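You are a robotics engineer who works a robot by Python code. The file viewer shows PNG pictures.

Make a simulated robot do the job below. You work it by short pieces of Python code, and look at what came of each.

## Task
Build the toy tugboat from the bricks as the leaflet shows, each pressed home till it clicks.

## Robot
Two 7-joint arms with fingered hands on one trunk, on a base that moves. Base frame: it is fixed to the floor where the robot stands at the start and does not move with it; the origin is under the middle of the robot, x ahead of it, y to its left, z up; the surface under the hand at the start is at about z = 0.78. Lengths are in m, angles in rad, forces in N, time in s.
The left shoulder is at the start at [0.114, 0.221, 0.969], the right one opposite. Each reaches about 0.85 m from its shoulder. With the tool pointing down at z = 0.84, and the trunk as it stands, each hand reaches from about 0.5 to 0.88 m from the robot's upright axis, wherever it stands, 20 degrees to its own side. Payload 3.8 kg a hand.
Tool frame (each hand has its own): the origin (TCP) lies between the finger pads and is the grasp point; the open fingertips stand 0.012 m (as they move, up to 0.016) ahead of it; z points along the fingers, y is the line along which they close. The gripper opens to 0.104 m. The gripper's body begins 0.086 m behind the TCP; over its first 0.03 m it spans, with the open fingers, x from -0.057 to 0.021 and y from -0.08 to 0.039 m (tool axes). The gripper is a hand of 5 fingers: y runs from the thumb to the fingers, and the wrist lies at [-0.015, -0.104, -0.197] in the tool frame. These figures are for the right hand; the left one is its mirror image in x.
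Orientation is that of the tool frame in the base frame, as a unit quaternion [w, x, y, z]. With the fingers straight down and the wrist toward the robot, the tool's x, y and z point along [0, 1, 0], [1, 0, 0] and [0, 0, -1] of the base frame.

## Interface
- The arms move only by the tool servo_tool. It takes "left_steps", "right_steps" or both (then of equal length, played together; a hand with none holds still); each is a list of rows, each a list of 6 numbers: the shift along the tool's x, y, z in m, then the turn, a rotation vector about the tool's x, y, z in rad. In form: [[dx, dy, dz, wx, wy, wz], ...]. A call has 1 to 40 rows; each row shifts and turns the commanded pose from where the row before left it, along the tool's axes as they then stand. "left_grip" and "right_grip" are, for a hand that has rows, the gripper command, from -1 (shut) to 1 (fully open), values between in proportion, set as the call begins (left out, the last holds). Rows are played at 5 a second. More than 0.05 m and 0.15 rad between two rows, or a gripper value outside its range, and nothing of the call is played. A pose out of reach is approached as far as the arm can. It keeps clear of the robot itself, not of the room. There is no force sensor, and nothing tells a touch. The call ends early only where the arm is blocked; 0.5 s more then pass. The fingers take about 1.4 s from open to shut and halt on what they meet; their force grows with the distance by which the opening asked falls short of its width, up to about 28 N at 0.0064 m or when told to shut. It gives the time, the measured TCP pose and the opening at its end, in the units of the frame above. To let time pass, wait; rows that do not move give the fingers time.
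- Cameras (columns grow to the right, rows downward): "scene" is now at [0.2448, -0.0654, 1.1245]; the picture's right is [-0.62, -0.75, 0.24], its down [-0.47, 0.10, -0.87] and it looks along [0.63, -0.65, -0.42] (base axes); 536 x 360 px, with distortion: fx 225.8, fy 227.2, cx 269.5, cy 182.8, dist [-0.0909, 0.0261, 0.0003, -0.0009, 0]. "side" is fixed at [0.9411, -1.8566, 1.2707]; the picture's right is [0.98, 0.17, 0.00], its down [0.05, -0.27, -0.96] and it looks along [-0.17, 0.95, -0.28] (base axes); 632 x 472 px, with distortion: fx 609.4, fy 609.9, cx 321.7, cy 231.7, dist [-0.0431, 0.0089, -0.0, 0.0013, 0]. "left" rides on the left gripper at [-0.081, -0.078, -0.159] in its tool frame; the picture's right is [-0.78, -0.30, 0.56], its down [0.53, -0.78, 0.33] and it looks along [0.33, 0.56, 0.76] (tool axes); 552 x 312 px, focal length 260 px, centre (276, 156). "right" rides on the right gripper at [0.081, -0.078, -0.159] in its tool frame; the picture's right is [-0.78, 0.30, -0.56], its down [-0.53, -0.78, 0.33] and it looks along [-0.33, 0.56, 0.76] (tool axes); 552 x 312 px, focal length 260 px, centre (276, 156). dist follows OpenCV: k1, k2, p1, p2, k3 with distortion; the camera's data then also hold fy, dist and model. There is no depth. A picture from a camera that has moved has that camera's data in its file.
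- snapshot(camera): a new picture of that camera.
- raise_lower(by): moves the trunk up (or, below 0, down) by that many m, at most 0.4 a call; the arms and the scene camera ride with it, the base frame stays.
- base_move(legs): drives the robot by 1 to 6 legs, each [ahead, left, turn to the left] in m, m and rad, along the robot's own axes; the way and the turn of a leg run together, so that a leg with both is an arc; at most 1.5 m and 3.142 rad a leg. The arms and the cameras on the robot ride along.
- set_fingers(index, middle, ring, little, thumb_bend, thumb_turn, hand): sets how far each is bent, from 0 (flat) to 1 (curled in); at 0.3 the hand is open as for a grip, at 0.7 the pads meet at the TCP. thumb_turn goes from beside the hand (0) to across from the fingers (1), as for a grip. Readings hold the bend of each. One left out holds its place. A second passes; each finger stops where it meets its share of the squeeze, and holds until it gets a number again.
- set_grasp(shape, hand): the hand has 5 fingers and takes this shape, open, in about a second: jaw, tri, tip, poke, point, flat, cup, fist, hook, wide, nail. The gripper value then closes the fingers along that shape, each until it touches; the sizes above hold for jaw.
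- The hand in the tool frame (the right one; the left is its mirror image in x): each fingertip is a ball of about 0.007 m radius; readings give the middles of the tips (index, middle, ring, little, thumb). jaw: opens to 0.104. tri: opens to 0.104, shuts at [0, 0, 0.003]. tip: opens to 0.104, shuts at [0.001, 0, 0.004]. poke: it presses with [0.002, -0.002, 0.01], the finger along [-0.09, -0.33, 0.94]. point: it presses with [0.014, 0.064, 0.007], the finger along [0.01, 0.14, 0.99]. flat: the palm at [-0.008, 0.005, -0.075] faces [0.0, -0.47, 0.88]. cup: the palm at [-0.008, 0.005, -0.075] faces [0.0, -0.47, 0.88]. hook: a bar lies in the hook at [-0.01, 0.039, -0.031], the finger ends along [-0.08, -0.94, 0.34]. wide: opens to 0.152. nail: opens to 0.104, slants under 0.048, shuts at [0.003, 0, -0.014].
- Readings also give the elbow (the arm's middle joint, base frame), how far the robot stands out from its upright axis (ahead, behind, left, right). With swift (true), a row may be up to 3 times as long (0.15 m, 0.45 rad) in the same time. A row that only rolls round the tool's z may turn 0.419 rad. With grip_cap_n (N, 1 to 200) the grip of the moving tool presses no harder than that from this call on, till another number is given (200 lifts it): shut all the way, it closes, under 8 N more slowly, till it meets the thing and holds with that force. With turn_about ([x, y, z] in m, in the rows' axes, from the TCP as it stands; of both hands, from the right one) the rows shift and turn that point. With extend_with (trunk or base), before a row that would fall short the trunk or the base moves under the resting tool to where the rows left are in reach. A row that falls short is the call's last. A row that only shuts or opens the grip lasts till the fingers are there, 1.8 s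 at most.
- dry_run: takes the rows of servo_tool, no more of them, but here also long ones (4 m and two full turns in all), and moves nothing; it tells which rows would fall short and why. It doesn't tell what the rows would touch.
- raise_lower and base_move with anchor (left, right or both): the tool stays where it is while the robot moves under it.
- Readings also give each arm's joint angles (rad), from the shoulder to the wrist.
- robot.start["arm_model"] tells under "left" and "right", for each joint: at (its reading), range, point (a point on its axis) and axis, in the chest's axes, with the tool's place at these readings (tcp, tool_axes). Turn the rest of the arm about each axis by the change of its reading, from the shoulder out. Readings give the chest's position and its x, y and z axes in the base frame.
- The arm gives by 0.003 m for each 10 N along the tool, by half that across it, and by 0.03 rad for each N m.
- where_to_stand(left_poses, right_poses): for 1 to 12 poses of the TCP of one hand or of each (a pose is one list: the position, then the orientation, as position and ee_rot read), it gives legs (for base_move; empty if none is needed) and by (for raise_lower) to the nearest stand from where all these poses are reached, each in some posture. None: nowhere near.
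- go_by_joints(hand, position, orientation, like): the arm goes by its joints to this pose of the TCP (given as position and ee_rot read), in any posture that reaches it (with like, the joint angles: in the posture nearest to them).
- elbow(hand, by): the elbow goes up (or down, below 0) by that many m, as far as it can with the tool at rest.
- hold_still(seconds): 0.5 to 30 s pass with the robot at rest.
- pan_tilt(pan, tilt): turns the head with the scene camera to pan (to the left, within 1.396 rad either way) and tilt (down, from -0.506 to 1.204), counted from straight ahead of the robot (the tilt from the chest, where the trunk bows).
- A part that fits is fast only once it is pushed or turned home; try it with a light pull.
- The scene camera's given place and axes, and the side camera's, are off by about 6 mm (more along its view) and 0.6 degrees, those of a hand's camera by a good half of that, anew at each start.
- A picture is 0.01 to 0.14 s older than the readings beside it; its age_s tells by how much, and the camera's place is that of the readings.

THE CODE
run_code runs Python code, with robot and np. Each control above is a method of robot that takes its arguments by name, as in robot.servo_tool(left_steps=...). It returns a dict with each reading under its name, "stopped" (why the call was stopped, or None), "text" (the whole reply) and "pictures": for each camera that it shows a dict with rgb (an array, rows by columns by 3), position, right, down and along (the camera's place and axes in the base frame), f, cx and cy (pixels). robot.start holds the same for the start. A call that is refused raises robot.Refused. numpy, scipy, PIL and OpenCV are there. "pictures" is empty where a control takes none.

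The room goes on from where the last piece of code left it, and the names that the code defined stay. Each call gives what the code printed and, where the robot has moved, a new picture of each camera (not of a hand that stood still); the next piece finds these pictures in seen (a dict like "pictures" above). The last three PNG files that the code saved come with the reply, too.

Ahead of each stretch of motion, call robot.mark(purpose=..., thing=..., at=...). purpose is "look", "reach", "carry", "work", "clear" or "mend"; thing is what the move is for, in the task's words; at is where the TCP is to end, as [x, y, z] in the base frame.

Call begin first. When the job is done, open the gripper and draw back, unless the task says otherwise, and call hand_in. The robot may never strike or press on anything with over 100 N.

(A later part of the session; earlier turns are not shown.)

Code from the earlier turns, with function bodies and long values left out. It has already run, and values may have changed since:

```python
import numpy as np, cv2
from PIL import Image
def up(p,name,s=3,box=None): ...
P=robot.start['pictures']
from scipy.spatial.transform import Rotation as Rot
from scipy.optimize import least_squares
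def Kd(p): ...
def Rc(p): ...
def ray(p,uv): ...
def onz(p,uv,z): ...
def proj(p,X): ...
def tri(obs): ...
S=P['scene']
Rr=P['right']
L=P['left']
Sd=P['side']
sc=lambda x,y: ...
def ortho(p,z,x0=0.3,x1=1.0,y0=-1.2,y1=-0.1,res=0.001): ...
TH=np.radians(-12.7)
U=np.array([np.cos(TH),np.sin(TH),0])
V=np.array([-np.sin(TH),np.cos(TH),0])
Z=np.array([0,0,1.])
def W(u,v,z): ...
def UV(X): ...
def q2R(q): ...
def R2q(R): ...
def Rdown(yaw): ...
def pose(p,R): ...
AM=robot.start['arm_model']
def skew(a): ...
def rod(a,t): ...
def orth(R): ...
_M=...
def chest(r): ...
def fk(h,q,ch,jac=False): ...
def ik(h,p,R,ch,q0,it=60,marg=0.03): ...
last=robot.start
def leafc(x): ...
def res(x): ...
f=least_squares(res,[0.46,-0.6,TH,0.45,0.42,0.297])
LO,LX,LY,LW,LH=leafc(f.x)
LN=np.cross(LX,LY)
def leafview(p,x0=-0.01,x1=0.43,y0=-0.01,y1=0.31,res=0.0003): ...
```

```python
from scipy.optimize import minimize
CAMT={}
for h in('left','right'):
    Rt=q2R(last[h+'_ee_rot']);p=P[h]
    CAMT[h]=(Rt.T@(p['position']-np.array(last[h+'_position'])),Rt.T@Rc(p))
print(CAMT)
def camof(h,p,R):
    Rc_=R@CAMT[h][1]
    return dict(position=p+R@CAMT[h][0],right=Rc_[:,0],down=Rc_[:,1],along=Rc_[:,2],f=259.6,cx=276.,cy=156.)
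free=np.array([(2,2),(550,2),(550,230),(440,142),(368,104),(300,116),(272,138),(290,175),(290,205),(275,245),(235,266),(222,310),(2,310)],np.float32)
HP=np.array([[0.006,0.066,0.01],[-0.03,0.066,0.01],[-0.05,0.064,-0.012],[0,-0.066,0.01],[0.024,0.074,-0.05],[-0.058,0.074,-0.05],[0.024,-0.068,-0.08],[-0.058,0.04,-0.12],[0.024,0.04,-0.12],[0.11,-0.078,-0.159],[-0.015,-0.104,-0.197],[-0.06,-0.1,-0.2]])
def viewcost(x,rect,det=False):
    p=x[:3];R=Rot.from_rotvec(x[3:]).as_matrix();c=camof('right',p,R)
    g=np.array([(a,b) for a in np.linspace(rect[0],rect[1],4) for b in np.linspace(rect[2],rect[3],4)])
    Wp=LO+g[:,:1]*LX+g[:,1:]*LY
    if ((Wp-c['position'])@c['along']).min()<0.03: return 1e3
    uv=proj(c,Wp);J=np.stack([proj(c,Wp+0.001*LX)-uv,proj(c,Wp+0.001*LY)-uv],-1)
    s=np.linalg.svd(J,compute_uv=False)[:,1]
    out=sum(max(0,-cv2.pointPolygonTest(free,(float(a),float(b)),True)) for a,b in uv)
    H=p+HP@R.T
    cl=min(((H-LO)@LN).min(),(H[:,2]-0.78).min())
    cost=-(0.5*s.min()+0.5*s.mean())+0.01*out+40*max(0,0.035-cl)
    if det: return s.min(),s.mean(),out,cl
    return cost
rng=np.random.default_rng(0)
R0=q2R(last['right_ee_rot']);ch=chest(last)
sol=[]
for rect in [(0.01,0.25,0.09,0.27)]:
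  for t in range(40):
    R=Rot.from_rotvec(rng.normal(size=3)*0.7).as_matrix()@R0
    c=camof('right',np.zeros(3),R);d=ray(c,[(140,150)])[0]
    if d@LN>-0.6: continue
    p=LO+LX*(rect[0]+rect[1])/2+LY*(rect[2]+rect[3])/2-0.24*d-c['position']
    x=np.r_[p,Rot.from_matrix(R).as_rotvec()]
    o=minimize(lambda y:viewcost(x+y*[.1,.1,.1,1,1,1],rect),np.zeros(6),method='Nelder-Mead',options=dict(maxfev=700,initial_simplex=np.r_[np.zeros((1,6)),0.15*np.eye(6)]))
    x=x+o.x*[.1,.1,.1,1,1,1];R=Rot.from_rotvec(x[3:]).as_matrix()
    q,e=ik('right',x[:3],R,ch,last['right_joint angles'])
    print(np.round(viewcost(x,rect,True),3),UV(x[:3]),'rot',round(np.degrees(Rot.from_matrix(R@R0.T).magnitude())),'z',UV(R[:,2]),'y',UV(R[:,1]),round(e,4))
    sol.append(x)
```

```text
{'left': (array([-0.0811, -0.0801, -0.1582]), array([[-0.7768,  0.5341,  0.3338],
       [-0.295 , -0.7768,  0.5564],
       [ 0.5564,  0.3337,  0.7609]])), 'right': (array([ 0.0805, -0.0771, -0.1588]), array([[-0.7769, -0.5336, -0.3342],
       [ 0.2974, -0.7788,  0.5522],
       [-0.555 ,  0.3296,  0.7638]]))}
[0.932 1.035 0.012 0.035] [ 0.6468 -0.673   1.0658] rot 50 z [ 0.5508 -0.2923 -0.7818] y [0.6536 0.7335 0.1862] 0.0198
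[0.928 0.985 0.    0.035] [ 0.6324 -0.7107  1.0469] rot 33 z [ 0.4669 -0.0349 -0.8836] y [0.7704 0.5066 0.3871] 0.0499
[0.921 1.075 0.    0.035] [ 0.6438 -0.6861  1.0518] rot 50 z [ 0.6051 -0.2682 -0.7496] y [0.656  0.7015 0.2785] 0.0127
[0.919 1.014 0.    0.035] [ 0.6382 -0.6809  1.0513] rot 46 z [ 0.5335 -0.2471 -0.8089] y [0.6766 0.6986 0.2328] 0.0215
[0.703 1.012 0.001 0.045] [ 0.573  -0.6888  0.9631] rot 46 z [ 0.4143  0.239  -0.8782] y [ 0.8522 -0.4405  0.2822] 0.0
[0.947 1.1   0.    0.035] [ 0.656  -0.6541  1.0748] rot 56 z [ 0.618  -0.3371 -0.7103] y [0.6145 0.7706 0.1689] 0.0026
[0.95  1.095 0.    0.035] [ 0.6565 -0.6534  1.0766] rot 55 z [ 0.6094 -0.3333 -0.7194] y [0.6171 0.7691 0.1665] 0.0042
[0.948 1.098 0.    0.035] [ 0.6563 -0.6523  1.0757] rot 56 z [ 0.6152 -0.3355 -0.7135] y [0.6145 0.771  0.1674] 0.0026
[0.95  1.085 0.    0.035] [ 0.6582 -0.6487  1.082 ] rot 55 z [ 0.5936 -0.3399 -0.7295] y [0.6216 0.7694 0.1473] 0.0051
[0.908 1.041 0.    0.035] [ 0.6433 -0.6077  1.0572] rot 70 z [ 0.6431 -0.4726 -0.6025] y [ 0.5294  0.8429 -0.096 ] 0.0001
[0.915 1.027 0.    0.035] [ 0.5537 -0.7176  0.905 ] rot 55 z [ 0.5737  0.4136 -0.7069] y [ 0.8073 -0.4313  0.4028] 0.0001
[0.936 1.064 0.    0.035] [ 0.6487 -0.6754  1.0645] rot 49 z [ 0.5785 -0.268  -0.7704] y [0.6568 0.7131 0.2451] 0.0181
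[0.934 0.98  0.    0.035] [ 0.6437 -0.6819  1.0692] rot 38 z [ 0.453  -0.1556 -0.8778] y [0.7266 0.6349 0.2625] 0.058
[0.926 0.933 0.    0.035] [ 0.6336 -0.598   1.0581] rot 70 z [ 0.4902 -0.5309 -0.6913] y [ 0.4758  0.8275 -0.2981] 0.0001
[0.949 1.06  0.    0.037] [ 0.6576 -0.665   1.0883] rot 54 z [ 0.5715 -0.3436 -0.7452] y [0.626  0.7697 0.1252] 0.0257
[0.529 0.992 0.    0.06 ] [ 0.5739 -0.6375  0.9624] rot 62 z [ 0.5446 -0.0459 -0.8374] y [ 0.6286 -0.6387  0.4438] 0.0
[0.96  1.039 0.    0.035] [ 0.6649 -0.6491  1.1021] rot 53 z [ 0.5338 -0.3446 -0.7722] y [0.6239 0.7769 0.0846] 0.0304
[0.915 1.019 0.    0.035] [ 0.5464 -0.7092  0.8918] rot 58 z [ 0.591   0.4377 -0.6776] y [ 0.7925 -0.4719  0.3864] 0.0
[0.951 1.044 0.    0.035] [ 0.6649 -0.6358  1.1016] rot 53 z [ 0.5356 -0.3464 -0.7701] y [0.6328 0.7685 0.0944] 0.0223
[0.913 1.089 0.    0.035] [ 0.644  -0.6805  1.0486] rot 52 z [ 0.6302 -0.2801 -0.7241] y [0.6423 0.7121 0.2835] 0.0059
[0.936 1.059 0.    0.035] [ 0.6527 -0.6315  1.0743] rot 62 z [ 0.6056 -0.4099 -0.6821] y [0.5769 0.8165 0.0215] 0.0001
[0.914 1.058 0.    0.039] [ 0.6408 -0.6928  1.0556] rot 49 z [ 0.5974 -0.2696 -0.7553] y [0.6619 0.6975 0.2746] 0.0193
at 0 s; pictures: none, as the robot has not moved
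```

```python
def bestview(rect,x0s):
    out=[]
    for x in x0s:
        for rep in range(2):
            o=minimize(lambda y:viewcost(x+y*[.1,.1,.1,1,1,1],rect),np.zeros(6),method='Nelder-Mead',options=dict(maxfev=600,initial_simplex=np.r_[np.zeros((1,6)),0.15*np.eye(6)]))
            x=x+o.x*[.1,.1,.1,1,1,1]
        R=Rot.from_rotvec(x[3:]).as_matrix()
        q,e=ik('right',x[:3],R,ch,last['right_joint angles'])
        print(np.round(viewcost(x,rect,True),3),UV(x[:3]),'rot',round(np.degrees(Rot.from_matrix(R@R0.T).magnitude())),'z',UV(R[:,2]),'y',UV(R[:,1]),round(e,4))
        out.append(x)
    return out
A={}
for rect in [(0.015,0.17,0.10,0.26),(0.25,0.405,0.10,0.26),(0.25,0.405,0.015,0.10),(0.015,0.21,0.015,0.10)]:
    print(rect)
    sh=np.r_[LX*((rect[0]+rect[1])/2-0.13)+LY*((rect[2]+rect[3])/2-0.18),0,0,0]
    A[rect]=bestview(rect,[sol[i]+sh for i in (1,5,9,10,17)])
```

```text
(0.015, 0.17, 0.1, 0.26)
[0.966 1.219 0.    0.035] [ 0.6545 -0.5985  1.0497] rot 62 z [ 0.7435 -0.2952 -0.6   ] y [0.5514 0.7783 0.3003] 0.0
[0.998 1.141 0.    0.035] [ 0.66   -0.6141  1.0779] rot 57 z [ 0.6364 -0.3327 -0.6959] y [0.6081 0.7715 0.1873] 0.0001
[0.973 1.166 0.    0.035] [ 0.6527 -0.5694  1.0527] rot 65 z [ 0.7152 -0.3297 -0.6163] y [0.5286 0.8321 0.1682] 0.0002
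[0.991 1.201 0.    0.035] [ 0.5778 -0.6822  0.926 ] rot 55 z [ 0.6126  0.1848 -0.7685] y [ 0.7365 -0.4864  0.4701] 0.0
[0.957 1.231 0.    0.035] [ 0.5877 -0.6692  0.9356] rot 58 z [ 0.6456  0.108  -0.756 ] y [ 0.6805 -0.5305  0.5054] 0.0
(0.25, 0.405, 0.1, 0.26)
[0.966 1.219 0.    0.035] [ 0.6513 -0.8335  1.0497] rot 62 z [ 0.7435 -0.2952 -0.6   ] y [0.5514 0.7783 0.3003] 0.0984
[0.998 1.141 0.    0.035] [ 0.6568 -0.8491  1.0779] rot 57 z [ 0.6364 -0.3327 -0.6959] y [0.6081 0.7715 0.1873] 0.1366
[0.973 1.166 0.    0.035] [ 0.6495 -0.8043  1.0527] rot 65 z [ 0.7152 -0.3297 -0.6163] y [0.5286 0.8321 0.1682] 0.0839
[0.991 1.201 0.    0.035] [ 0.5746 -0.9172  0.926 ] rot 55 z [ 0.6126  0.1848 -0.7685] y [ 0.7365 -0.4864  0.4701] 0.0944
[0.957 1.231 0.    0.035] [ 0.5845 -0.9041  0.9356] rot 58 z [ 0.6456  0.108  -0.756 ] y [ 0.6805 -0.5305  0.5054] 0.0755
(0.25, 0.405, 0.015, 0.1)
[1.177 1.452 0.    0.035] [ 0.6039 -0.8449  0.9535] rot 70 z [ 0.8432 -0.3096 -0.4396] y [0.4908 0.7771 0.3941] 0.0675
[1.179 1.427 0.    0.035] [ 0.6036 -0.8396  0.9558] rot 70 z [ 0.8306 -0.3182 -0.457 ] y [0.5016 0.7839 0.366 ] 0.064
[1.147 1.534 0.001 0.035] [ 0.6011 -0.8542  0.9402] rot 77 z [ 0.8912 -0.3379 -0.3027] y [0.4475 0.7643 0.4643] 0.0673
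[0.924 1.228 0.    0.035] [ 0.5176 -0.9132  0.847 ] rot 40 z [ 0.3733  0.0153 -0.9276] y [ 0.8702 -0.3524  0.3444] 0.0736
[1.03  1.272 0.    0.035] [ 0.5524 -0.9059  0.8649] rot 66 z [ 0.7593  0.1553 -0.6319] y [ 0.5936 -0.5632  0.5748] 0.0718
(0.015, 0.21, 0.015, 0.1)
[1.101 1.237 0.    0.035] [ 0.6017 -0.6584  0.9572] rot 53 z [ 0.704  -0.2273 -0.6729] y [0.615  0.669  0.4174] 0.0
[1.153 1.358 0.001 0.035] [ 0.6081 -0.637   0.9668] rot 66 z [ 0.7793 -0.3387 -0.5273] y [0.5506 0.7718 0.318 ] 0.0
[1.13  1.343 0.    0.035] [ 0.6077 -0.6311  0.97  ] rot 65 z [ 0.7622 -0.3638 -0.5354] y [0.5715 0.7666 0.2927] 0.0
[0.963 1.109 0.    0.035] [ 0.5344 -0.7024  0.8547] rot 56 z [ 0.6459  0.3024 -0.701 ] y [ 0.746  -0.4449  0.4955] 0.0
[0.939 1.173 0.    0.035] [ 0.5493 -0.685   0.8644] rot 64 z [ 0.7443  0.2409 -0.6229] y [ 0.6361 -0.5398  0.5513] 0.0
at 0 s; pictures: none, as the robot has not moved
```

```python
HIST=[]
def upd(r):
    global last
    last=r
    if r.get('stopped'): print('STOPPED:',r['stopped'])
    return r
def cur(h): return np.array(last[h+'_position']),q2R(last[h+'_ee_rot'])
def base_leg(u,v,head):
    x,y,th=last['robot x, y, heading'];d=W(u,v,0)[:2]-[x,y];dt=head-th
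    a=th+dt/2;c,s=np.cos(a),np.sin(a);k=np.sinc(dt/2/np.pi)
    return [float((c*d[0]+s*d[1])/k),float((-s*d[0]+c*d[1])/k),float(dt)]
robot.mark(purpose='look',thing='leaflet',at=list(W(0.484,-0.644,1.02)))
r=upd(robot.base_move(legs=[base_leg(0.10,-0.22,TH)]))
print(r['text'])
```

```text
clock: 2.4
left_position: [0.5191, -0.4263, 1.0518]
left_ee_rot: [0.0, 0.78, 0.626, -0.001]
left_finger_gap: 0.1037
left_shape: jaw
left_bend: [0.3, 0.3, 0.3, 0.3, 0.3, 0.97]
left_fingertips: [[-0.0063, 0.059, 0.0034], [0.0107, 0.0588, 0.0041], [0.0284, 0.0592, 0.0], [0.043, 0.057, -0.0187], [0.0009, -0.0593, 0.0014]]
left_joint angles: [2.286, 0.049, -1.068, 1.504, 1.196, -2.011, 1.292]
left_elbow: [0.4726, -0.1117, 1.0816]
right_position: [0.3324, -0.7294, 1.02]
right_ee_rot: [0.0, 0.781, 0.625, 0.0]
right_finger_gap: 0.1035
right_shape: jaw
right_bend: [0.3, 0.3, 0.3, 0.3, 0.3, 0.97]
right_fingertips: [[0.0067, 0.0584, 0.0029], [-0.0114, 0.0591, 0.0039], [-0.028, 0.0585, -0.0002], [-0.0435, 0.0577, -0.0192], [-0.0001, -0.0587, 0.0016]]
right_joint angles: [1.381, 2.279, -0.456, 2.07, 2.166, -1.278, 0.117]
right_elbow: [-0.0728, -0.6678, 1.0891]
trunk travel left (down, up): [-0.075, 0.381]
robot x, y, heading: [0.0513, -0.2309, -0.218]
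stands out: [0.576, 0.383, 0.36, 0.52]
chest position: [0.1242, -0.2486, 0.984]
chest axes: [[0.9072, -0.2027, -0.3686], [0.2179, 0.976, -0.0003], [0.3598, -0.0801, 0.9296]]
head pan, tilt: [-0.724, 0.157]
at 2 s; pictures: scene, right, left, side
```

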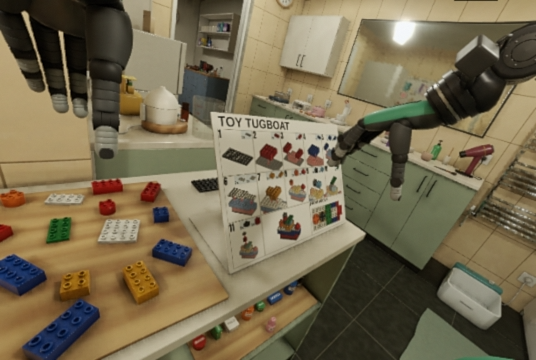

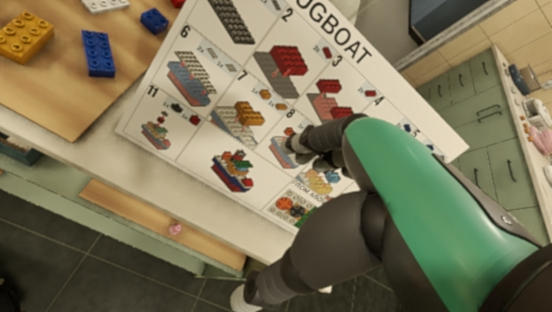

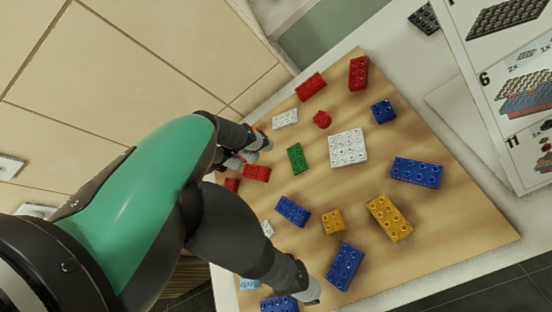

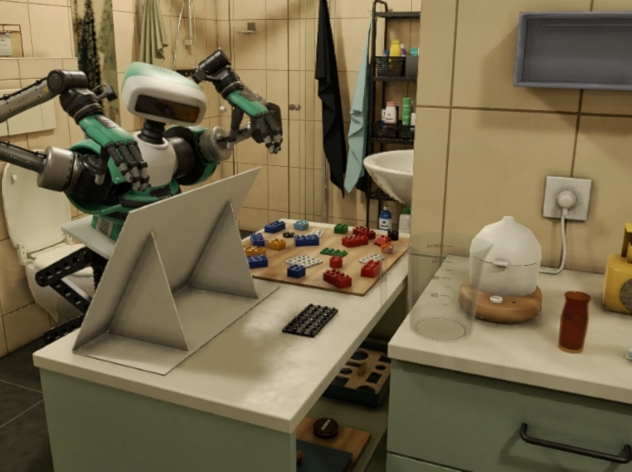

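```python
P1=dict(seen)
Image.fromarray(leafview(seen['right'],res=0.0003)).save('a.png')
Image.fromarray(leafview(seen['scene'],res=0.0003)).save('b.png')
up(seen['left'],'c.png',3)
```

```text
at 2 s; pictures: a.png, b.png, c.png
```

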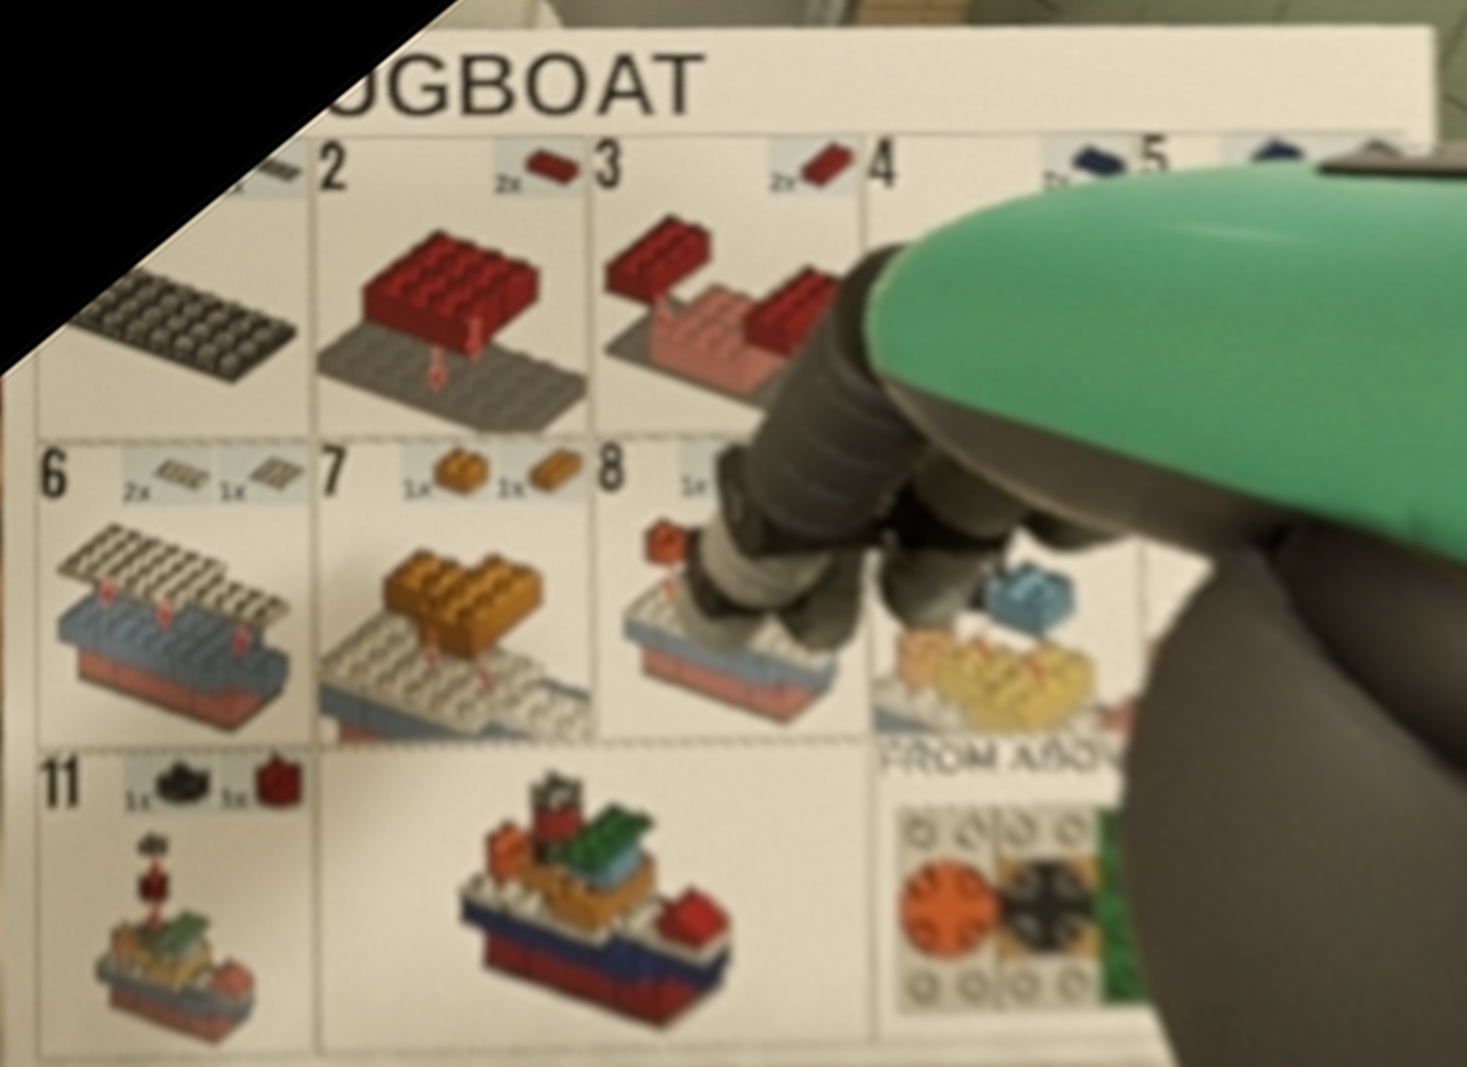

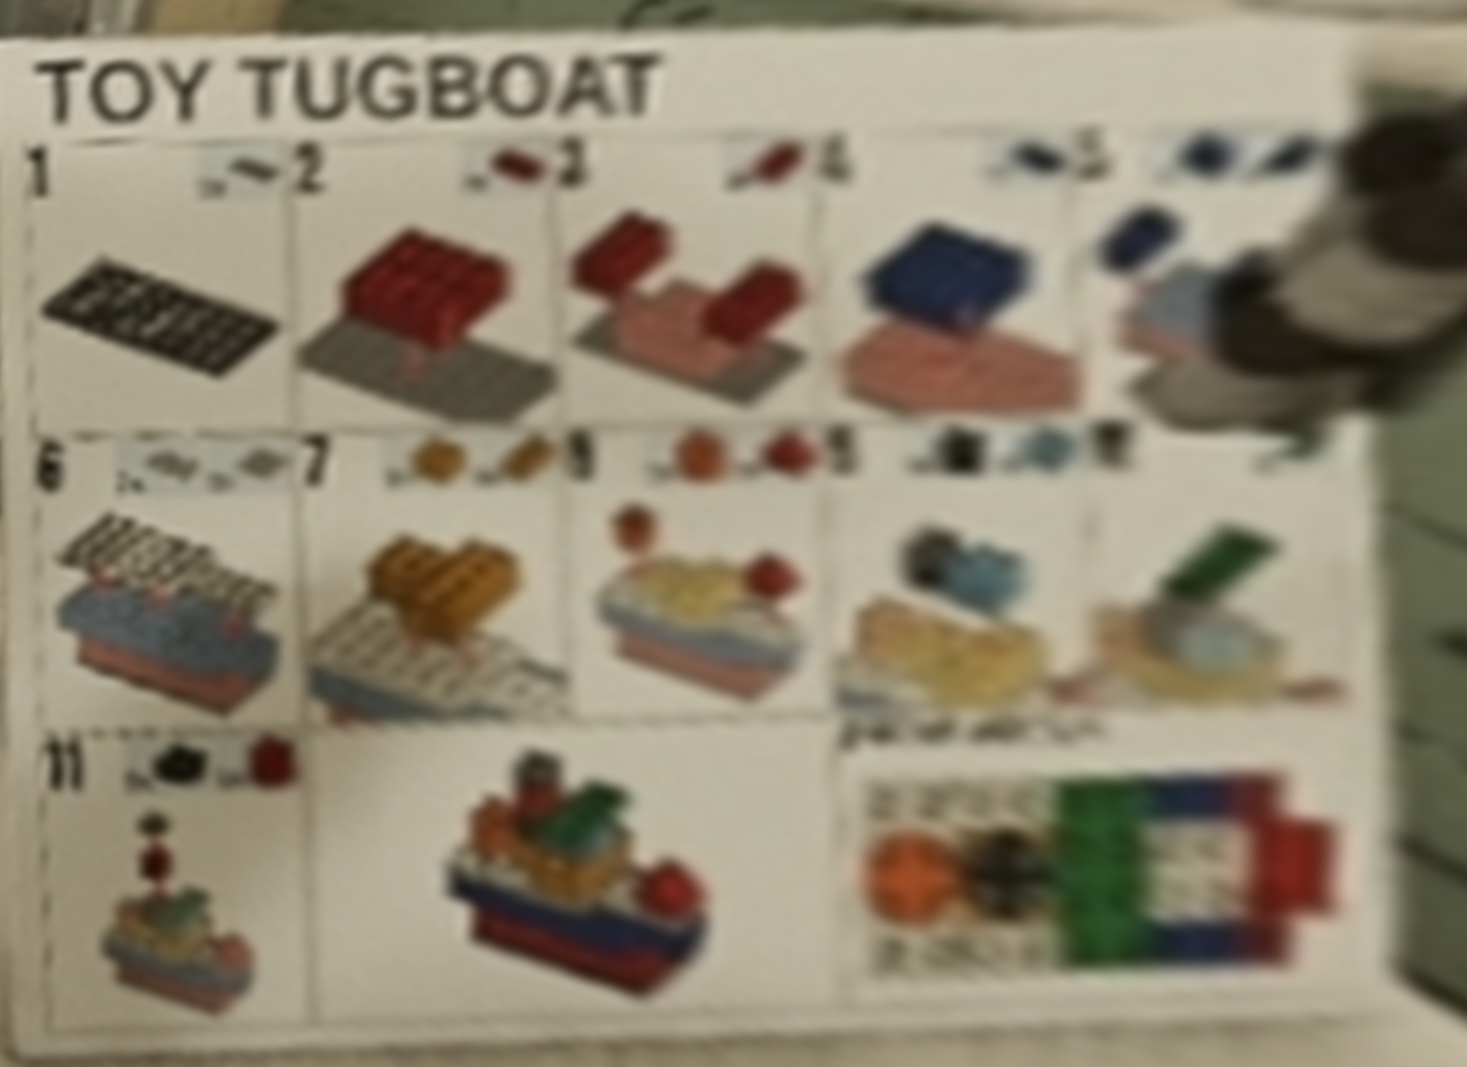

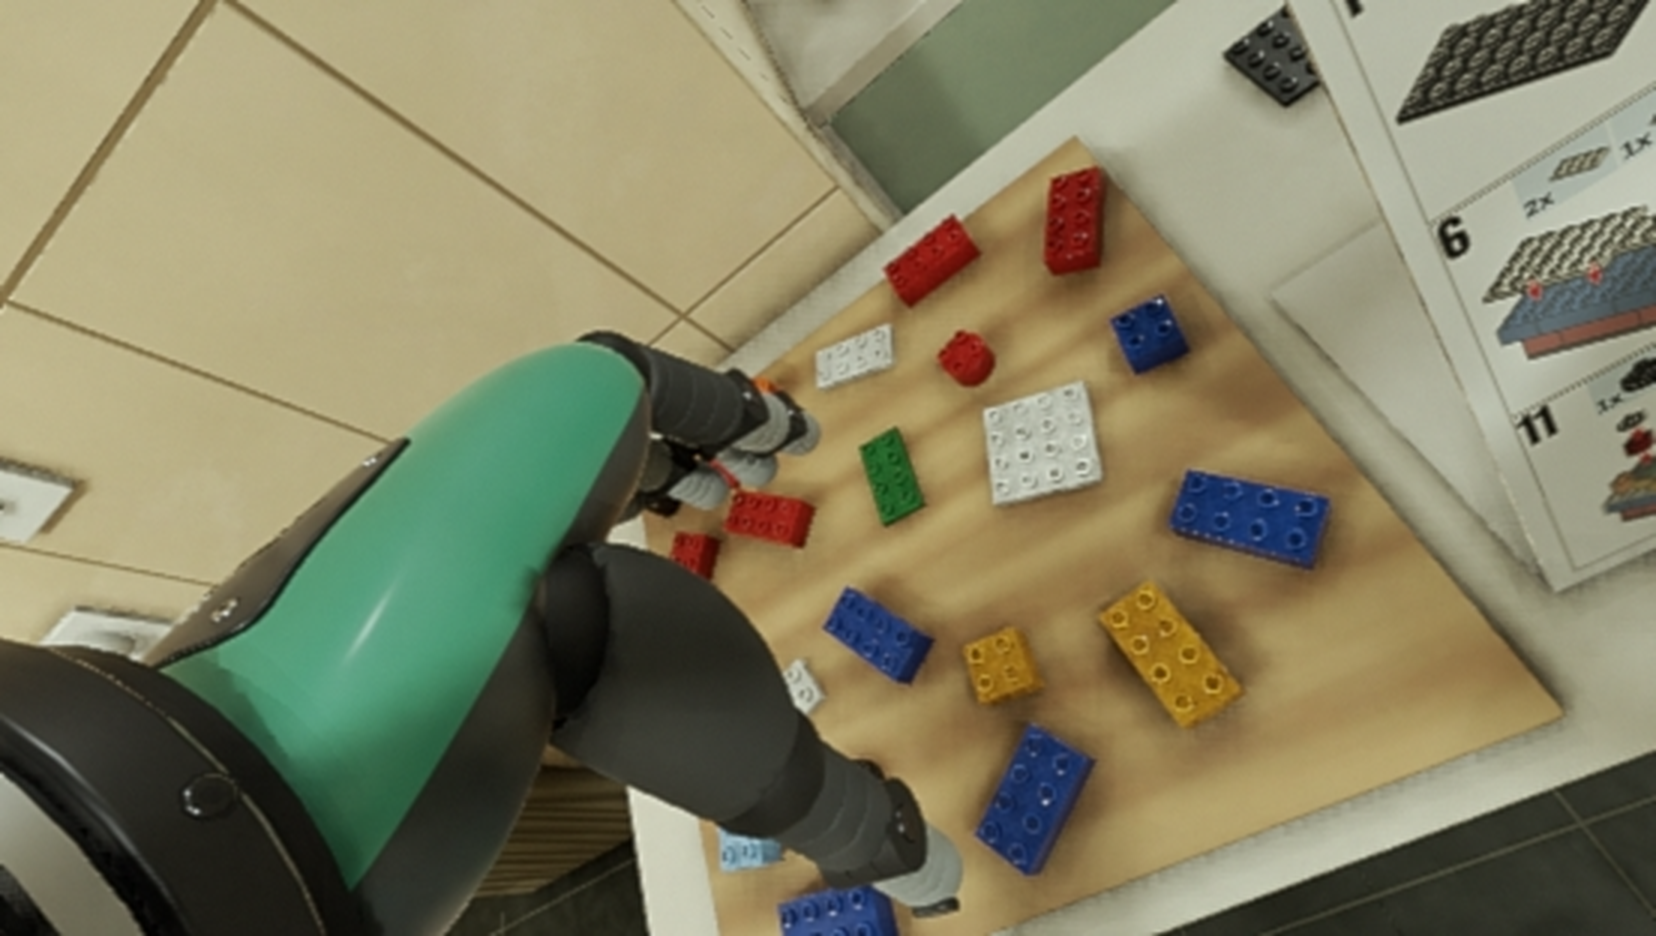

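```python
ch=chest(last);R0=cur('right')[1]
for rect in [(0.17,0.405,0.02,0.265),(0.245,0.405,0.02,0.265)]:
    print(rect)
    sh=np.r_[LX*((rect[0]+rect[1])/2-0.13)+LY*((rect[2]+rect[3])/2-0.18)+LN*0.03,0,0,0]
    A[rect]=bestview(rect,[sol[i]+sh for i in (1,4,5,9,10,17)])
```

```text
(0.17, 0.405, 0.02, 0.265)
[0.922 0.994 0.    0.035] [ 0.6344 -0.8276  1.0567] rot 61 z [ 0.4915 -0.3424 -0.8008] y [0.6364 0.7689 0.0618] 0.0001
[0.926 0.959 0.    0.035] [ 0.5401 -0.8962  0.8938] rot 57 z [ 0.5885  0.547  -0.5954] y [ 0.805  -0.4649  0.3686] 0.0001
[0.915 1.005 0.    0.035] [ 0.6299 -0.8324  1.0464] rot 60 z [ 0.5097 -0.3371 -0.7915] y [0.6411 0.7624 0.0882] 0.0
[0.925 0.941 0.    0.035] [ 0.6318 -0.7534  1.0579] rot 78 z [ 0.4912 -0.516  -0.7018] y [ 0.4911  0.8294 -0.2661] 0.0
[0.922 0.987 0.    0.035] [ 0.5362 -0.8878  0.8819] rot 53 z [ 0.5889  0.4889 -0.6436] y [ 0.8023 -0.4496  0.3926] 0.0
[0.926 0.992 0.    0.035] [ 0.5394 -0.8989  0.8884] rot 50 z [ 0.5701  0.4692 -0.6744] y [ 0.8179 -0.4016  0.412 ] 0.0001
(0.245, 0.405, 0.02, 0.265)
[0.928 0.957 0.    0.035] [ 0.6171 -0.8961  1.0312] rot 37 z [ 0.4057  0.0213 -0.9137] y [0.8066 0.4619 0.3689] 0.0001
[0.95  1.102 0.    0.035] [ 0.5735 -0.9205  0.9322] rot 43 z [ 0.5935  0.2439 -0.767 ] y [ 0.7895 -0.3617  0.4958] 0.0
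[0.909 1.032 0.    0.035] [ 0.6259 -0.857   1.035 ] rot 62 z [ 0.5515 -0.3447 -0.7596] y [0.63   0.7689 0.1085] 0.0001
[0.915 1.025 0.    0.035] [ 0.6281 -0.8369  1.0392] rot 62 z [ 0.5411 -0.325  -0.7756] y [0.6251 0.7724 0.1125] 0.0001
[0.976 1.116 0.    0.035] [ 0.562  -0.9355  0.9126] rot 49 z [ 0.6212  0.3076 -0.7207] y [ 0.7618 -0.4525  0.4636] 0.0
[0.973 1.105 0.002 0.035] [ 0.5583 -0.9345  0.9071] rot 50 z [ 0.6232  0.3263 -0.7107] y [ 0.7603 -0.4656  0.4529] 0.0001
at 2 s; pictures: none, as the robot has not moved
```

```python
from scipy.spatial.transform import Slerp
from scipy.interpolate import PchipInterpolator
def path(p0,R0,wps,vs=0.04,ws=0.12,nmin=1,blend=0.0):
    """poses along a smooth line through the waypoints, eased at both ends"""
    ps=[np.array(p0,float)]+[np.array(w[0],float) for w in wps];Rs=[R0]+[w[1] for w in wps]
    seg=[max(np.linalg.norm(ps[i+1]-ps[i])/vs,Rot.from_matrix(Rs[i].T@Rs[i+1]).magnitude()/ws,1e-3) for i in range(len(wps))]
    s=np.r_[0,np.cumsum(seg)]
    fp=PchipInterpolator(s,np.array(ps)) if len(wps)>1 else (lambda t:ps[0]+np.outer(t/s[-1],ps[1]-ps[0]))
    fr=Slerp(s,Rot.from_matrix(np.array(Rs)))
    n=max(nmin,int(np.ceil(s[-1]+(1.5 if s[-1]>1.5 else 0))))
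    while True:
        w=np.ones(n)
        if n>=4: w[0]=0.45;w[1]=0.85;w[-1]=0.35;w[-2]=0.75
        t=np.minimum(np.cumsum(w)/w.sum()*s[-1],s[-1])
        pp=fp(t);RR=fr(t).as_matrix()
        rows=torows(p0,R0,list(zip(pp,RR)))
        a=np.array(rows)
        if np.linalg.norm(a[:,:3],axis=1).max()<0.049 and np.linalg.norm(a[:,3:],axis=1).max()<0.147: return list(zip(pp,RR))
        n+=1
def torows(p,R,poses):
    rows=[]
    for p1,R1 in poses:
        rows.append([float(a) for a in np.r_[R.T@(p1-p),Rot.from_matrix(R.T@R1).as_rotvec()]]);p,R=p1,R1
    return rows
CMD={}
def play(h,poses,grip=None,start=None,**kw):
    p,R=start if start is not None else cur(h)
    rows=torows(p,R,poses)
    for i in range(0,len(rows),40):
        a={h+'_steps':rows[i:i+40]}
        if grip is not None: a[h+'_grip']=float(grip)
        r=upd(robot.servo_tool(**a,**kw))
        if r['stopped']: break
    CMD[h]=poses[-1]
    p1,R1=cur(h)
    print(h,'at',UV(p1),'err mm',np.round(UV(p1-poses[-1][0])*1e3,1),'deg',np.round(np.degrees(UV(Rot.from_matrix(R1@poses[-1][1].T).as_rotvec())),2),'gap',last[h+'_finger_gap'],'t',last['clock'])
    return r
def move(h,wps,grip=None,vs=0.04,ws=0.12,nmin=1,**kw):
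    return play(h,path(*cur(h),wps,vs,ws,nmin),grip,**kw)
def dry(h,poses):
    r=robot.dry_run(**{h+'_steps':torows(*cur(h),poses)[:40]});print(r['text']);return r
x=A[(0.17,0.405,0.02,0.265)][5]
pl,Rl=x[:3],Rot.from_rotvec(x[3:]).as_matrix()
ps=path(*cur('right'),[(pl,Rl)])
print(len(ps),min((((p+HP@R.T)-LO)@LN).min() for p,R in ps))
dry('right',ps)
robot.mark(purpose='look',thing='leaflet',at=list(pl))
r=play('right',ps)
print(r['text'])
p=robot.snapshot(camera='right')['pictures']['right'];LF2=p
Image.fromarray(leafview(p,0.16,0.42,0.0,0.28,res=0.0002)).save('a.png')
```

```text
9 0.03501557672334663
every row is in reach
right fingertips at the last pose, as now bent (base frame): [[0.373, -1.023, 0.914], [0.371, -1.036, 0.903], [0.364, -1.05, 0.896], [0.346, -1.066, 0.898], [0.288, -0.961, 0.863]]
right at [ 0.5397 -0.8973  0.889 ] err mm [0.2 1.6 0.6] deg [0.16 0.1  0.22] gap 0.1036 t 4.8
clock: 4.8
left_position: [0.5193, -0.4265, 1.0518]
left_ee_rot: [0.0, 0.78, 0.626, -0.001]
left_finger_gap: 0.1037
left_shape: jaw
left_bend: [0.3, 0.3, 0.3, 0.3, 0.3, 0.97]
left_fingertips: [[-0.0063, 0.059, 0.0034], [0.0107, 0.0588, 0.0041], [0.0284, 0.0592, 0.0], [0.043, 0.057, -0.0187], [0.0009, -0.0593, 0.0014]]
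left_joint angles: [2.281, 0.051, -1.072, 1.508, 1.196, -2.007, 1.293]
left_elbow: [0.4693, -0.1105, 1.08]
right_position: [0.3292, -0.994, 0.889]
right_ee_rot: [0.023, 0.789, 0.463, 0.403]
right_finger_gap: 0.1036
right_shape: jaw
right_bend: [0.3, 0.3, 0.3, 0.3, 0.3, 0.97]
right_fingertips: [[0.0067, 0.0584, 0.0029], [-0.0114, 0.0591, 0.0039], [-0.028, 0.0585, -0.0002], [-0.0435, 0.0577, -0.0192], [-0.0001, -0.0587, 0.0016]]
right_joint angles: [2.234, 2.002, -1.684, 1.243, 2.545, -0.974, -0.532]
right_elbow: [-0.0366, -0.7224, 0.9412]
right joints allow a turn about the tool's z of: [2.094, -0.698]
trunk travel left (down, up): [-0.075, 0.381]
robot x, y, heading: [0.0514, -0.2307, -0.218]
stands out: [0.576, 0.383, 0.36, 0.797]
chest position: [0.1255, -0.2477, 0.9853]
chest axes: [[0.9081, -0.2026, -0.3665], [0.2178, 0.976, 0.0002], [0.3577, -0.08, 0.9304]]
head pan, tilt: [-0.724, 0.157]
at 5 s; pictures: scene, right, side, a.png
```

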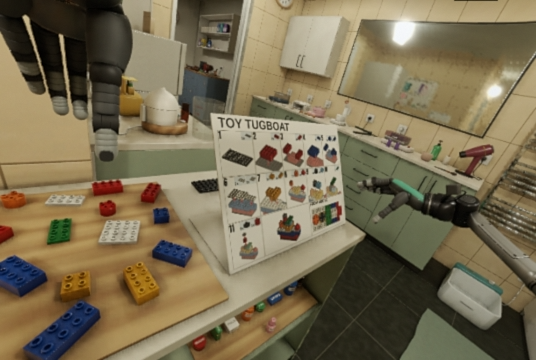

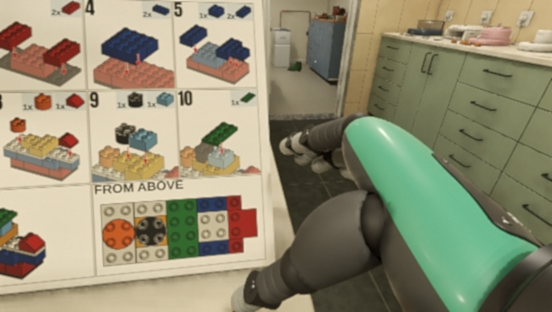

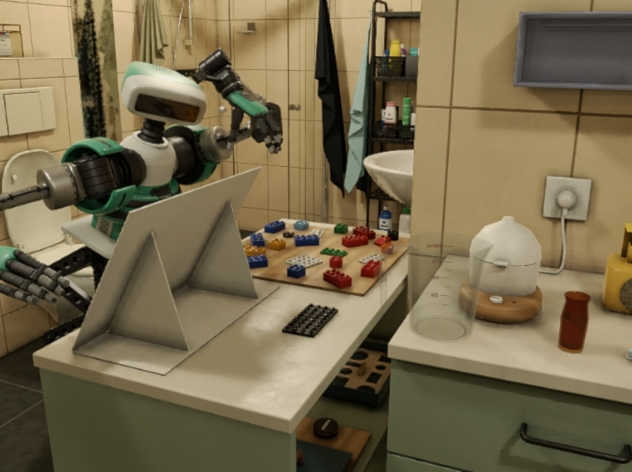

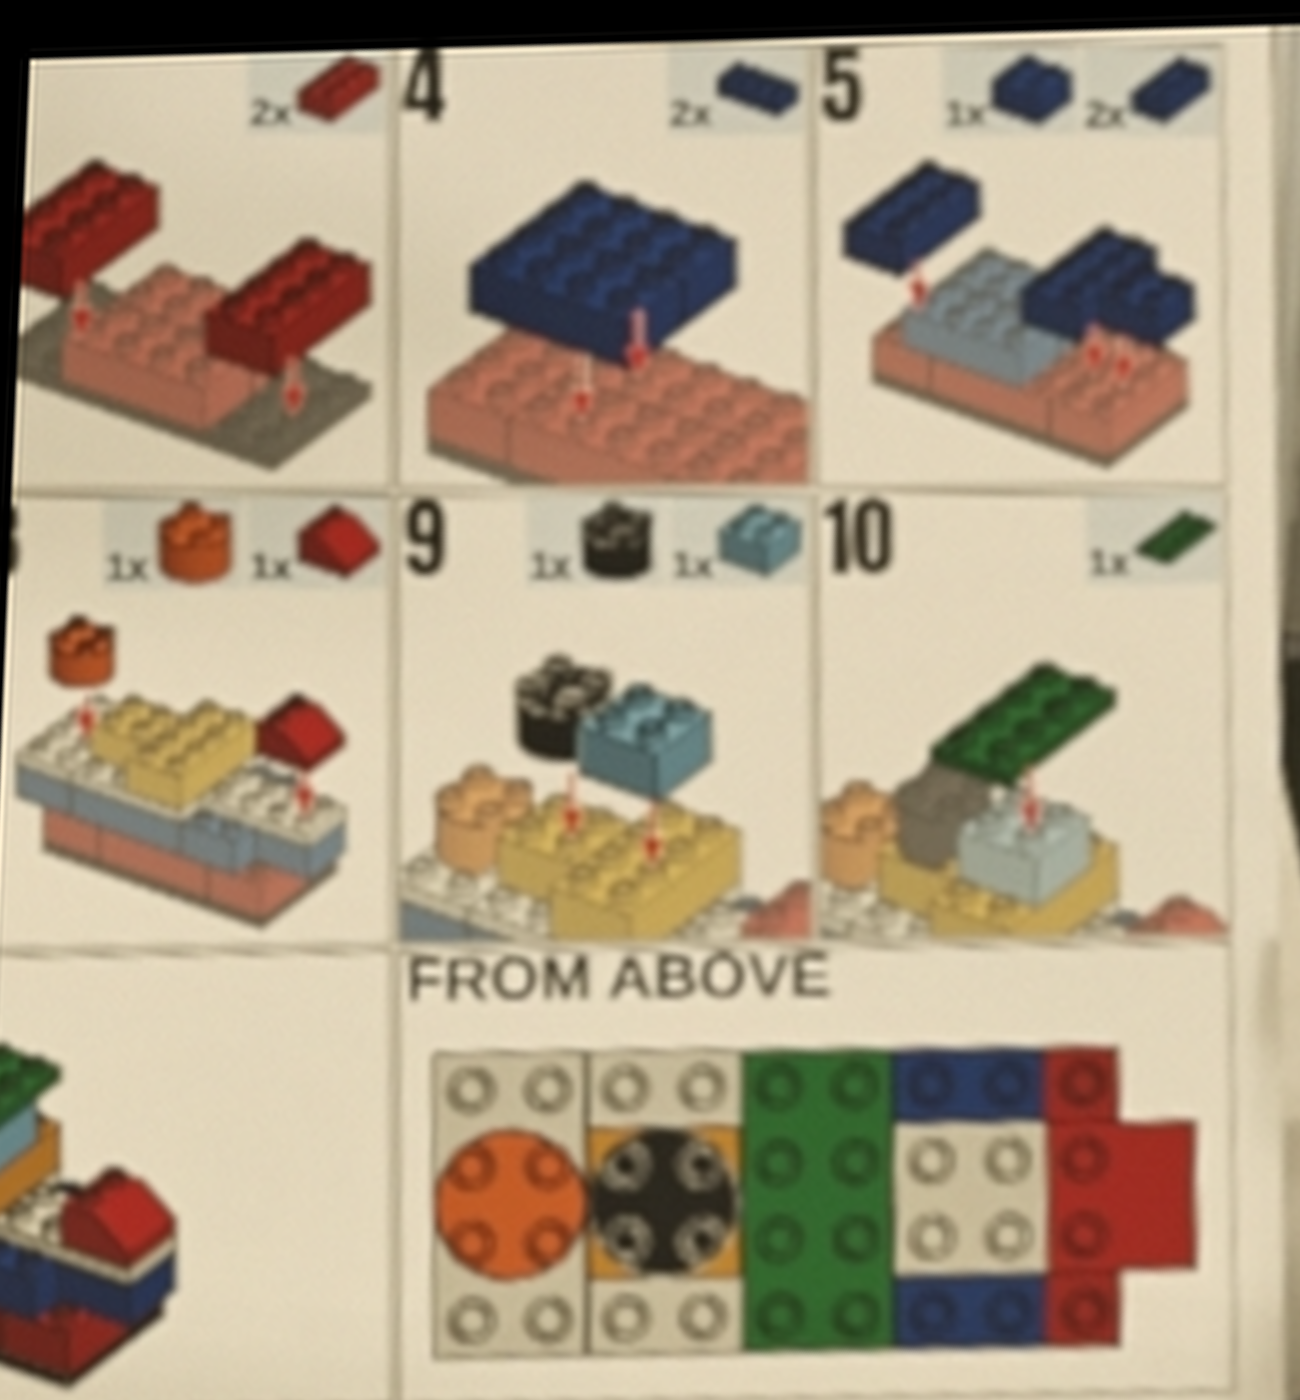

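```python
from scipy import ndimage as ndi
G=dict(p=0.016,H=0.0192,hp=0.0064,hb=0.0064,sr=0.0048,sh=0.004,gap=0.0002)
def Rz(a): return rod(Z,a)
class Part:
    def __init__(s,name,nx,ny,hk='H',kind='box'):
        s.name,s.nx,s.ny,s.hk,s.kind=name,nx,ny,hk,kind;s.p=np.zeros(3);s.R=np.eye(3)
    @property
    def h(s): return G[s.hk]
    @property
    def half(s): return np.array([s.nx*G['p']/2-G['gap']/2,s.ny*G['p']/2-G['gap']/2])
    @property
    def yaw(s): return np.arctan2(s.R[1,0],s.R[0,0])
    def studs(s):
        xs=(np.arange(s.nx)-(s.nx-1)/2)*G['p'];ys=(np.arange(s.ny)-(s.ny-1)/2)*G['p']
        if s.kind=='slope': xs=xs[:1]
        return np.array([(a,b) for a in xs for b in ys])
    def copy(s):
        import copy; c=copy.copy(s);c.p=s.p.copy();c.R=s.R.copy();return c
    def planes(s):
        a,b=s.half
        n=[[1,0,0],[-1,0,0],[0,1,0],[0,-1,0],[0,0,1],[0,0,-1]];d=[a,a,b,b,s.h,0]
        if s.kind=='slope':
            m=np.array([s.h-G.get('lip',0.0035),0,a]);m/=np.linalg.norm(m);n.append(m);d.append(m[2]*s.h)
        return np.array(n,float),np.array(d)
    def hit(s,o,D,studs=True):
        """first hit distance of rays o+t*D (world)"""
        o=(o-s.p)@s.R;D=D@s.R;t=np.full(len(D),np.inf)
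        def cyl(c,r,z0,z1):
            q=o[:2]-c;a=D[:,0]**2+D[:,1]**2+1e-12;b=D[:,:2]@q;dd=b*b-a*(q@q-r*r);sq=np.sqrt(np.maximum(dd,0))
            ta,tb=(z0-o[2])/D[:,2],(z1-o[2])/D[:,2]
            t0=np.maximum((-b-sq)/a,np.minimum(ta,tb));t1=np.minimum((-b+sq)/a,np.maximum(ta,tb))
            return np.where((dd>0)&(t0<t1),t0,np.inf)
        if s.kind=='round': t=cyl(np.zeros(2),s.half[0],0,s.h)
        else:
            n,d=s.planes();den=D@n.T;den[abs(den)<1e-12]=1e-12;tt=(d-n@o)/den
            t0=np.where(den<0,tt,-np.inf).max(1);t1=np.where(den>0,tt,np.inf).min(1);t=np.where(t0<t1,t0,np.inf)
        if studs:
            for c in s.studs(): t=np.minimum(t,cyl(c,G['sr'],s.h,s.h+G['sh']))
        return t
    def edges(s,cam=None,step=0.0012,studs=True):
        """local points, tangents, tags (0 bottom,1 top,2 upright,3 stud top)"""
        Pn,T,K=[],[],[]
        def seg(a,b,k):
            a,b=np.array(a,float),np.array(b,float);L_=np.linalg.norm(b-a);n=max(2,int(L_/step));m=min(0.3,0.0012/L_)
            t=np.linspace(m,1-m,n)[:,None];Pn.append(a+t*(b-a));T.append(np.tile((b-a)/L_,(n,1)));K.append(np.full(n,k))
        def circ(c,r,z,k):
            n=int(2*np.pi*r/step);t=np.arange(n)*2*np.pi/n
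            Pn.append(np.c_[c[0]+r*np.cos(t),c[1]+r*np.sin(t),np.full(n,z)]);T.append(np.c_[-np.sin(t),np.cos(t),0*t]);K.append(np.full(n,k))
        a,b=s.half;h=s.h
        if s.kind=='round':
            circ((0,0),a,0,0);circ((0,0),a,h,1)
            if cam is not None:
                o=(np.array(cam['position'])-s.p)@s.R;th=np.arctan2(o[1],o[0]);al=np.arccos(min(1,a/np.hypot(o[0],o[1])))
                for t in(th+al,th-al): seg((a*np.cos(t),a*np.sin(t),0),(a*np.cos(t),a*np.sin(t),h),2)
        else:
            C=[(a,b),(-a,b),(-a,-b),(a,-b)]
            for i in range(4): seg(C[i]+(0,),C[(i+1)%4]+(0,),0)
            if s.kind=='slope':
                l=G.get('lip',0.0035);Tp=[(a,b,l),(0,b,h),(-a,b,h),(-a,-b,h),(0,-b,h),(a,-b,l)]
                for i in range(6): seg(Tp[i],Tp[(i+1)%6],1)
                seg(Tp[1],Tp[4],1)
                for c in C: seg(c+(0,),c+(l if c[0]>0 else h,),2)
            else:
                for i in range(4): seg(C[i]+(h,),C[(i+1)%4]+(h,),1);seg(C[i]+(0,),C[i]+(h,),2)
        if studs:
            for c in s.studs(): circ(c,G['sr'],h+G['sh'],3)
        return np.vstack(Pn),np.vstack(T),np.concatenate(K)
def visible(part,cam,occ=(),mask=None,studs=True,step=0.0012):
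    Pn,T,K=part.edges(cam,step,studs);X=Pn@part.R.T+part.p;o=np.array(cam['position'])
    D=X-o;d=np.linalg.norm(D,axis=1);D/=d[:,None];ok=part.hit(o,D)>d-0.0004
    for q in occ:
        if q is not part: ok&=q.hit(o,D)>d-0.0004
    uv=proj(cam,X);Hh,Ww=cam['rgb'].shape[:2]
    ok&=(uv[:,0]>2)&(uv[:,0]<Ww-3)&(uv[:,1]>2)&(uv[:,1]<Hh-3)&(D@np.array(cam['along'])>0.45)
    if mask is None: mask=cam.get('mask')
    if mask is not None:
        ij=np.clip(np.round(uv).astype(int),0,[Ww-1,Hh-1]);ok&=~mask[ij[:,1],ij[:,0]]
    return Pn[ok],T[ok],K[ok]
def overlay(cam,parts,name=None,s=6,box=None,occ=None,pad=18,col=(0,255,0),raw=False,gam=1.0):
    pts=[]
    for q in parts:
        Pn,T,K=visible(q,cam,parts if occ is None else occ,step=0.0008);pts.append(proj(cam,Pn@q.R.T+q.p))
    uv=np.vstack(pts);Hh,Ww=cam['rgb'].shape[:2]
    if box is None: box=(max(0,int(uv[:,0].min())-pad),max(0,int(uv[:,1].min())-pad),min(Ww,int(uv[:,0].max())+pad),min(Hh,int(uv[:,1].max())+pad))
    im=cam['rgb'][box[1]:box[3],box[0]:box[2]]
    if gam!=1: im=(255*(im/255.)**gam).astype(np.uint8)
    im=cv2.resize(im,None,fx=s,fy=s,interpolation=cv2.INTER_CUBIC);im0=im.copy()
    for a in uv:
        c=((a-box[:2]+0.5)*s-0.5)
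        cv2.circle(im,(int(round(c[0]*4)),int(round(c[1]*4))),4,col,-1,cv2.LINE_AA,2)
    if raw: im=np.hstack([im0,im])
    if name: Image.fromarray(im).save(name)
    return im
def xy(c,r): return np.array([1.0-r*0.0008,-0.1-c*0.0008])
ZB=0.783
PT={}
def add(name,nx,ny,hk,kind,c,r,yaw):
    q=Part(name,nx,ny,hk,kind);q.p=np.r_[xy(c,r),ZB];q.R=Rz(np.radians(yaw));PT[name]=q
add('blueA',4,2,'H','box',160,590,72);add('blueB',4,2,'H','box',337,610,-67);add('blueC',4,2,'H','box',556,563,28);add('blueD',4,2,'H','box',305,447,18)
add('yel4',4,2,'H','box',462,595,-3);add('yel2',2,2,'H','box',370,535,-12);add('lblue',2,2,'H','box',124,503,-17);add('green2',2,2,'H','box',138,355,-8)
add('blue2',2,2,'H','box',603,408,-30)
add('redA',4,2,'H','box',178,262,-40);add('redB',4,2,'H','box',277,283,35);add('redC',4,2,'H','box',545,212,78);add('redD',4,2,'H','box',635,285,-40)
add('slope',2,2,'H','slope',260,198,215);add('orange',2,2,'H','round',337,172,0);add('rround',2,2,'H','round',505,317,0);add('bround',2,2,'H','round',184,165,0)
add('bplate',2,2,'hp','round',226,529,0);add('whiteA',4,2,'hp','box',194,432,91);add('whiteB',4,2,'hp','box',434,213,55);add('white4',4,4,'hp','box',495,417,-35);add('gplate',4,2,'hp','box',388,345,-18)
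q=Part('base',8,4,'hb');q.p=np.array([0.738,-0.803,0.78]);q.R=Rz(TH+np.pi/2);PT['base']=q
def polymask(poly,shape=(312,552)):
    m=np.zeros(shape,np.uint8);cv2.fillPoly(m,[np.array(poly,np.int32)],1);return m.astype(bool)
HM=~polymask(free)
P['right']['mask']=HM;P['left']['mask']=HM[:,::-1];P1['left']['mask']=HM[:,::-1];P1['right']['mask']=HM
overlay(P['right'],list(PT.values()),'a.png',5,(70,0,350,210))
overlay(P1['left'],list(PT.values()),'b.png',5,(215,0,460,312))
overlay(P['left'],list(PT.values()),'c.png',6,(330,0,552,210));
```

```text
at 5 s; pictures: a.png, b.png, c.png
```

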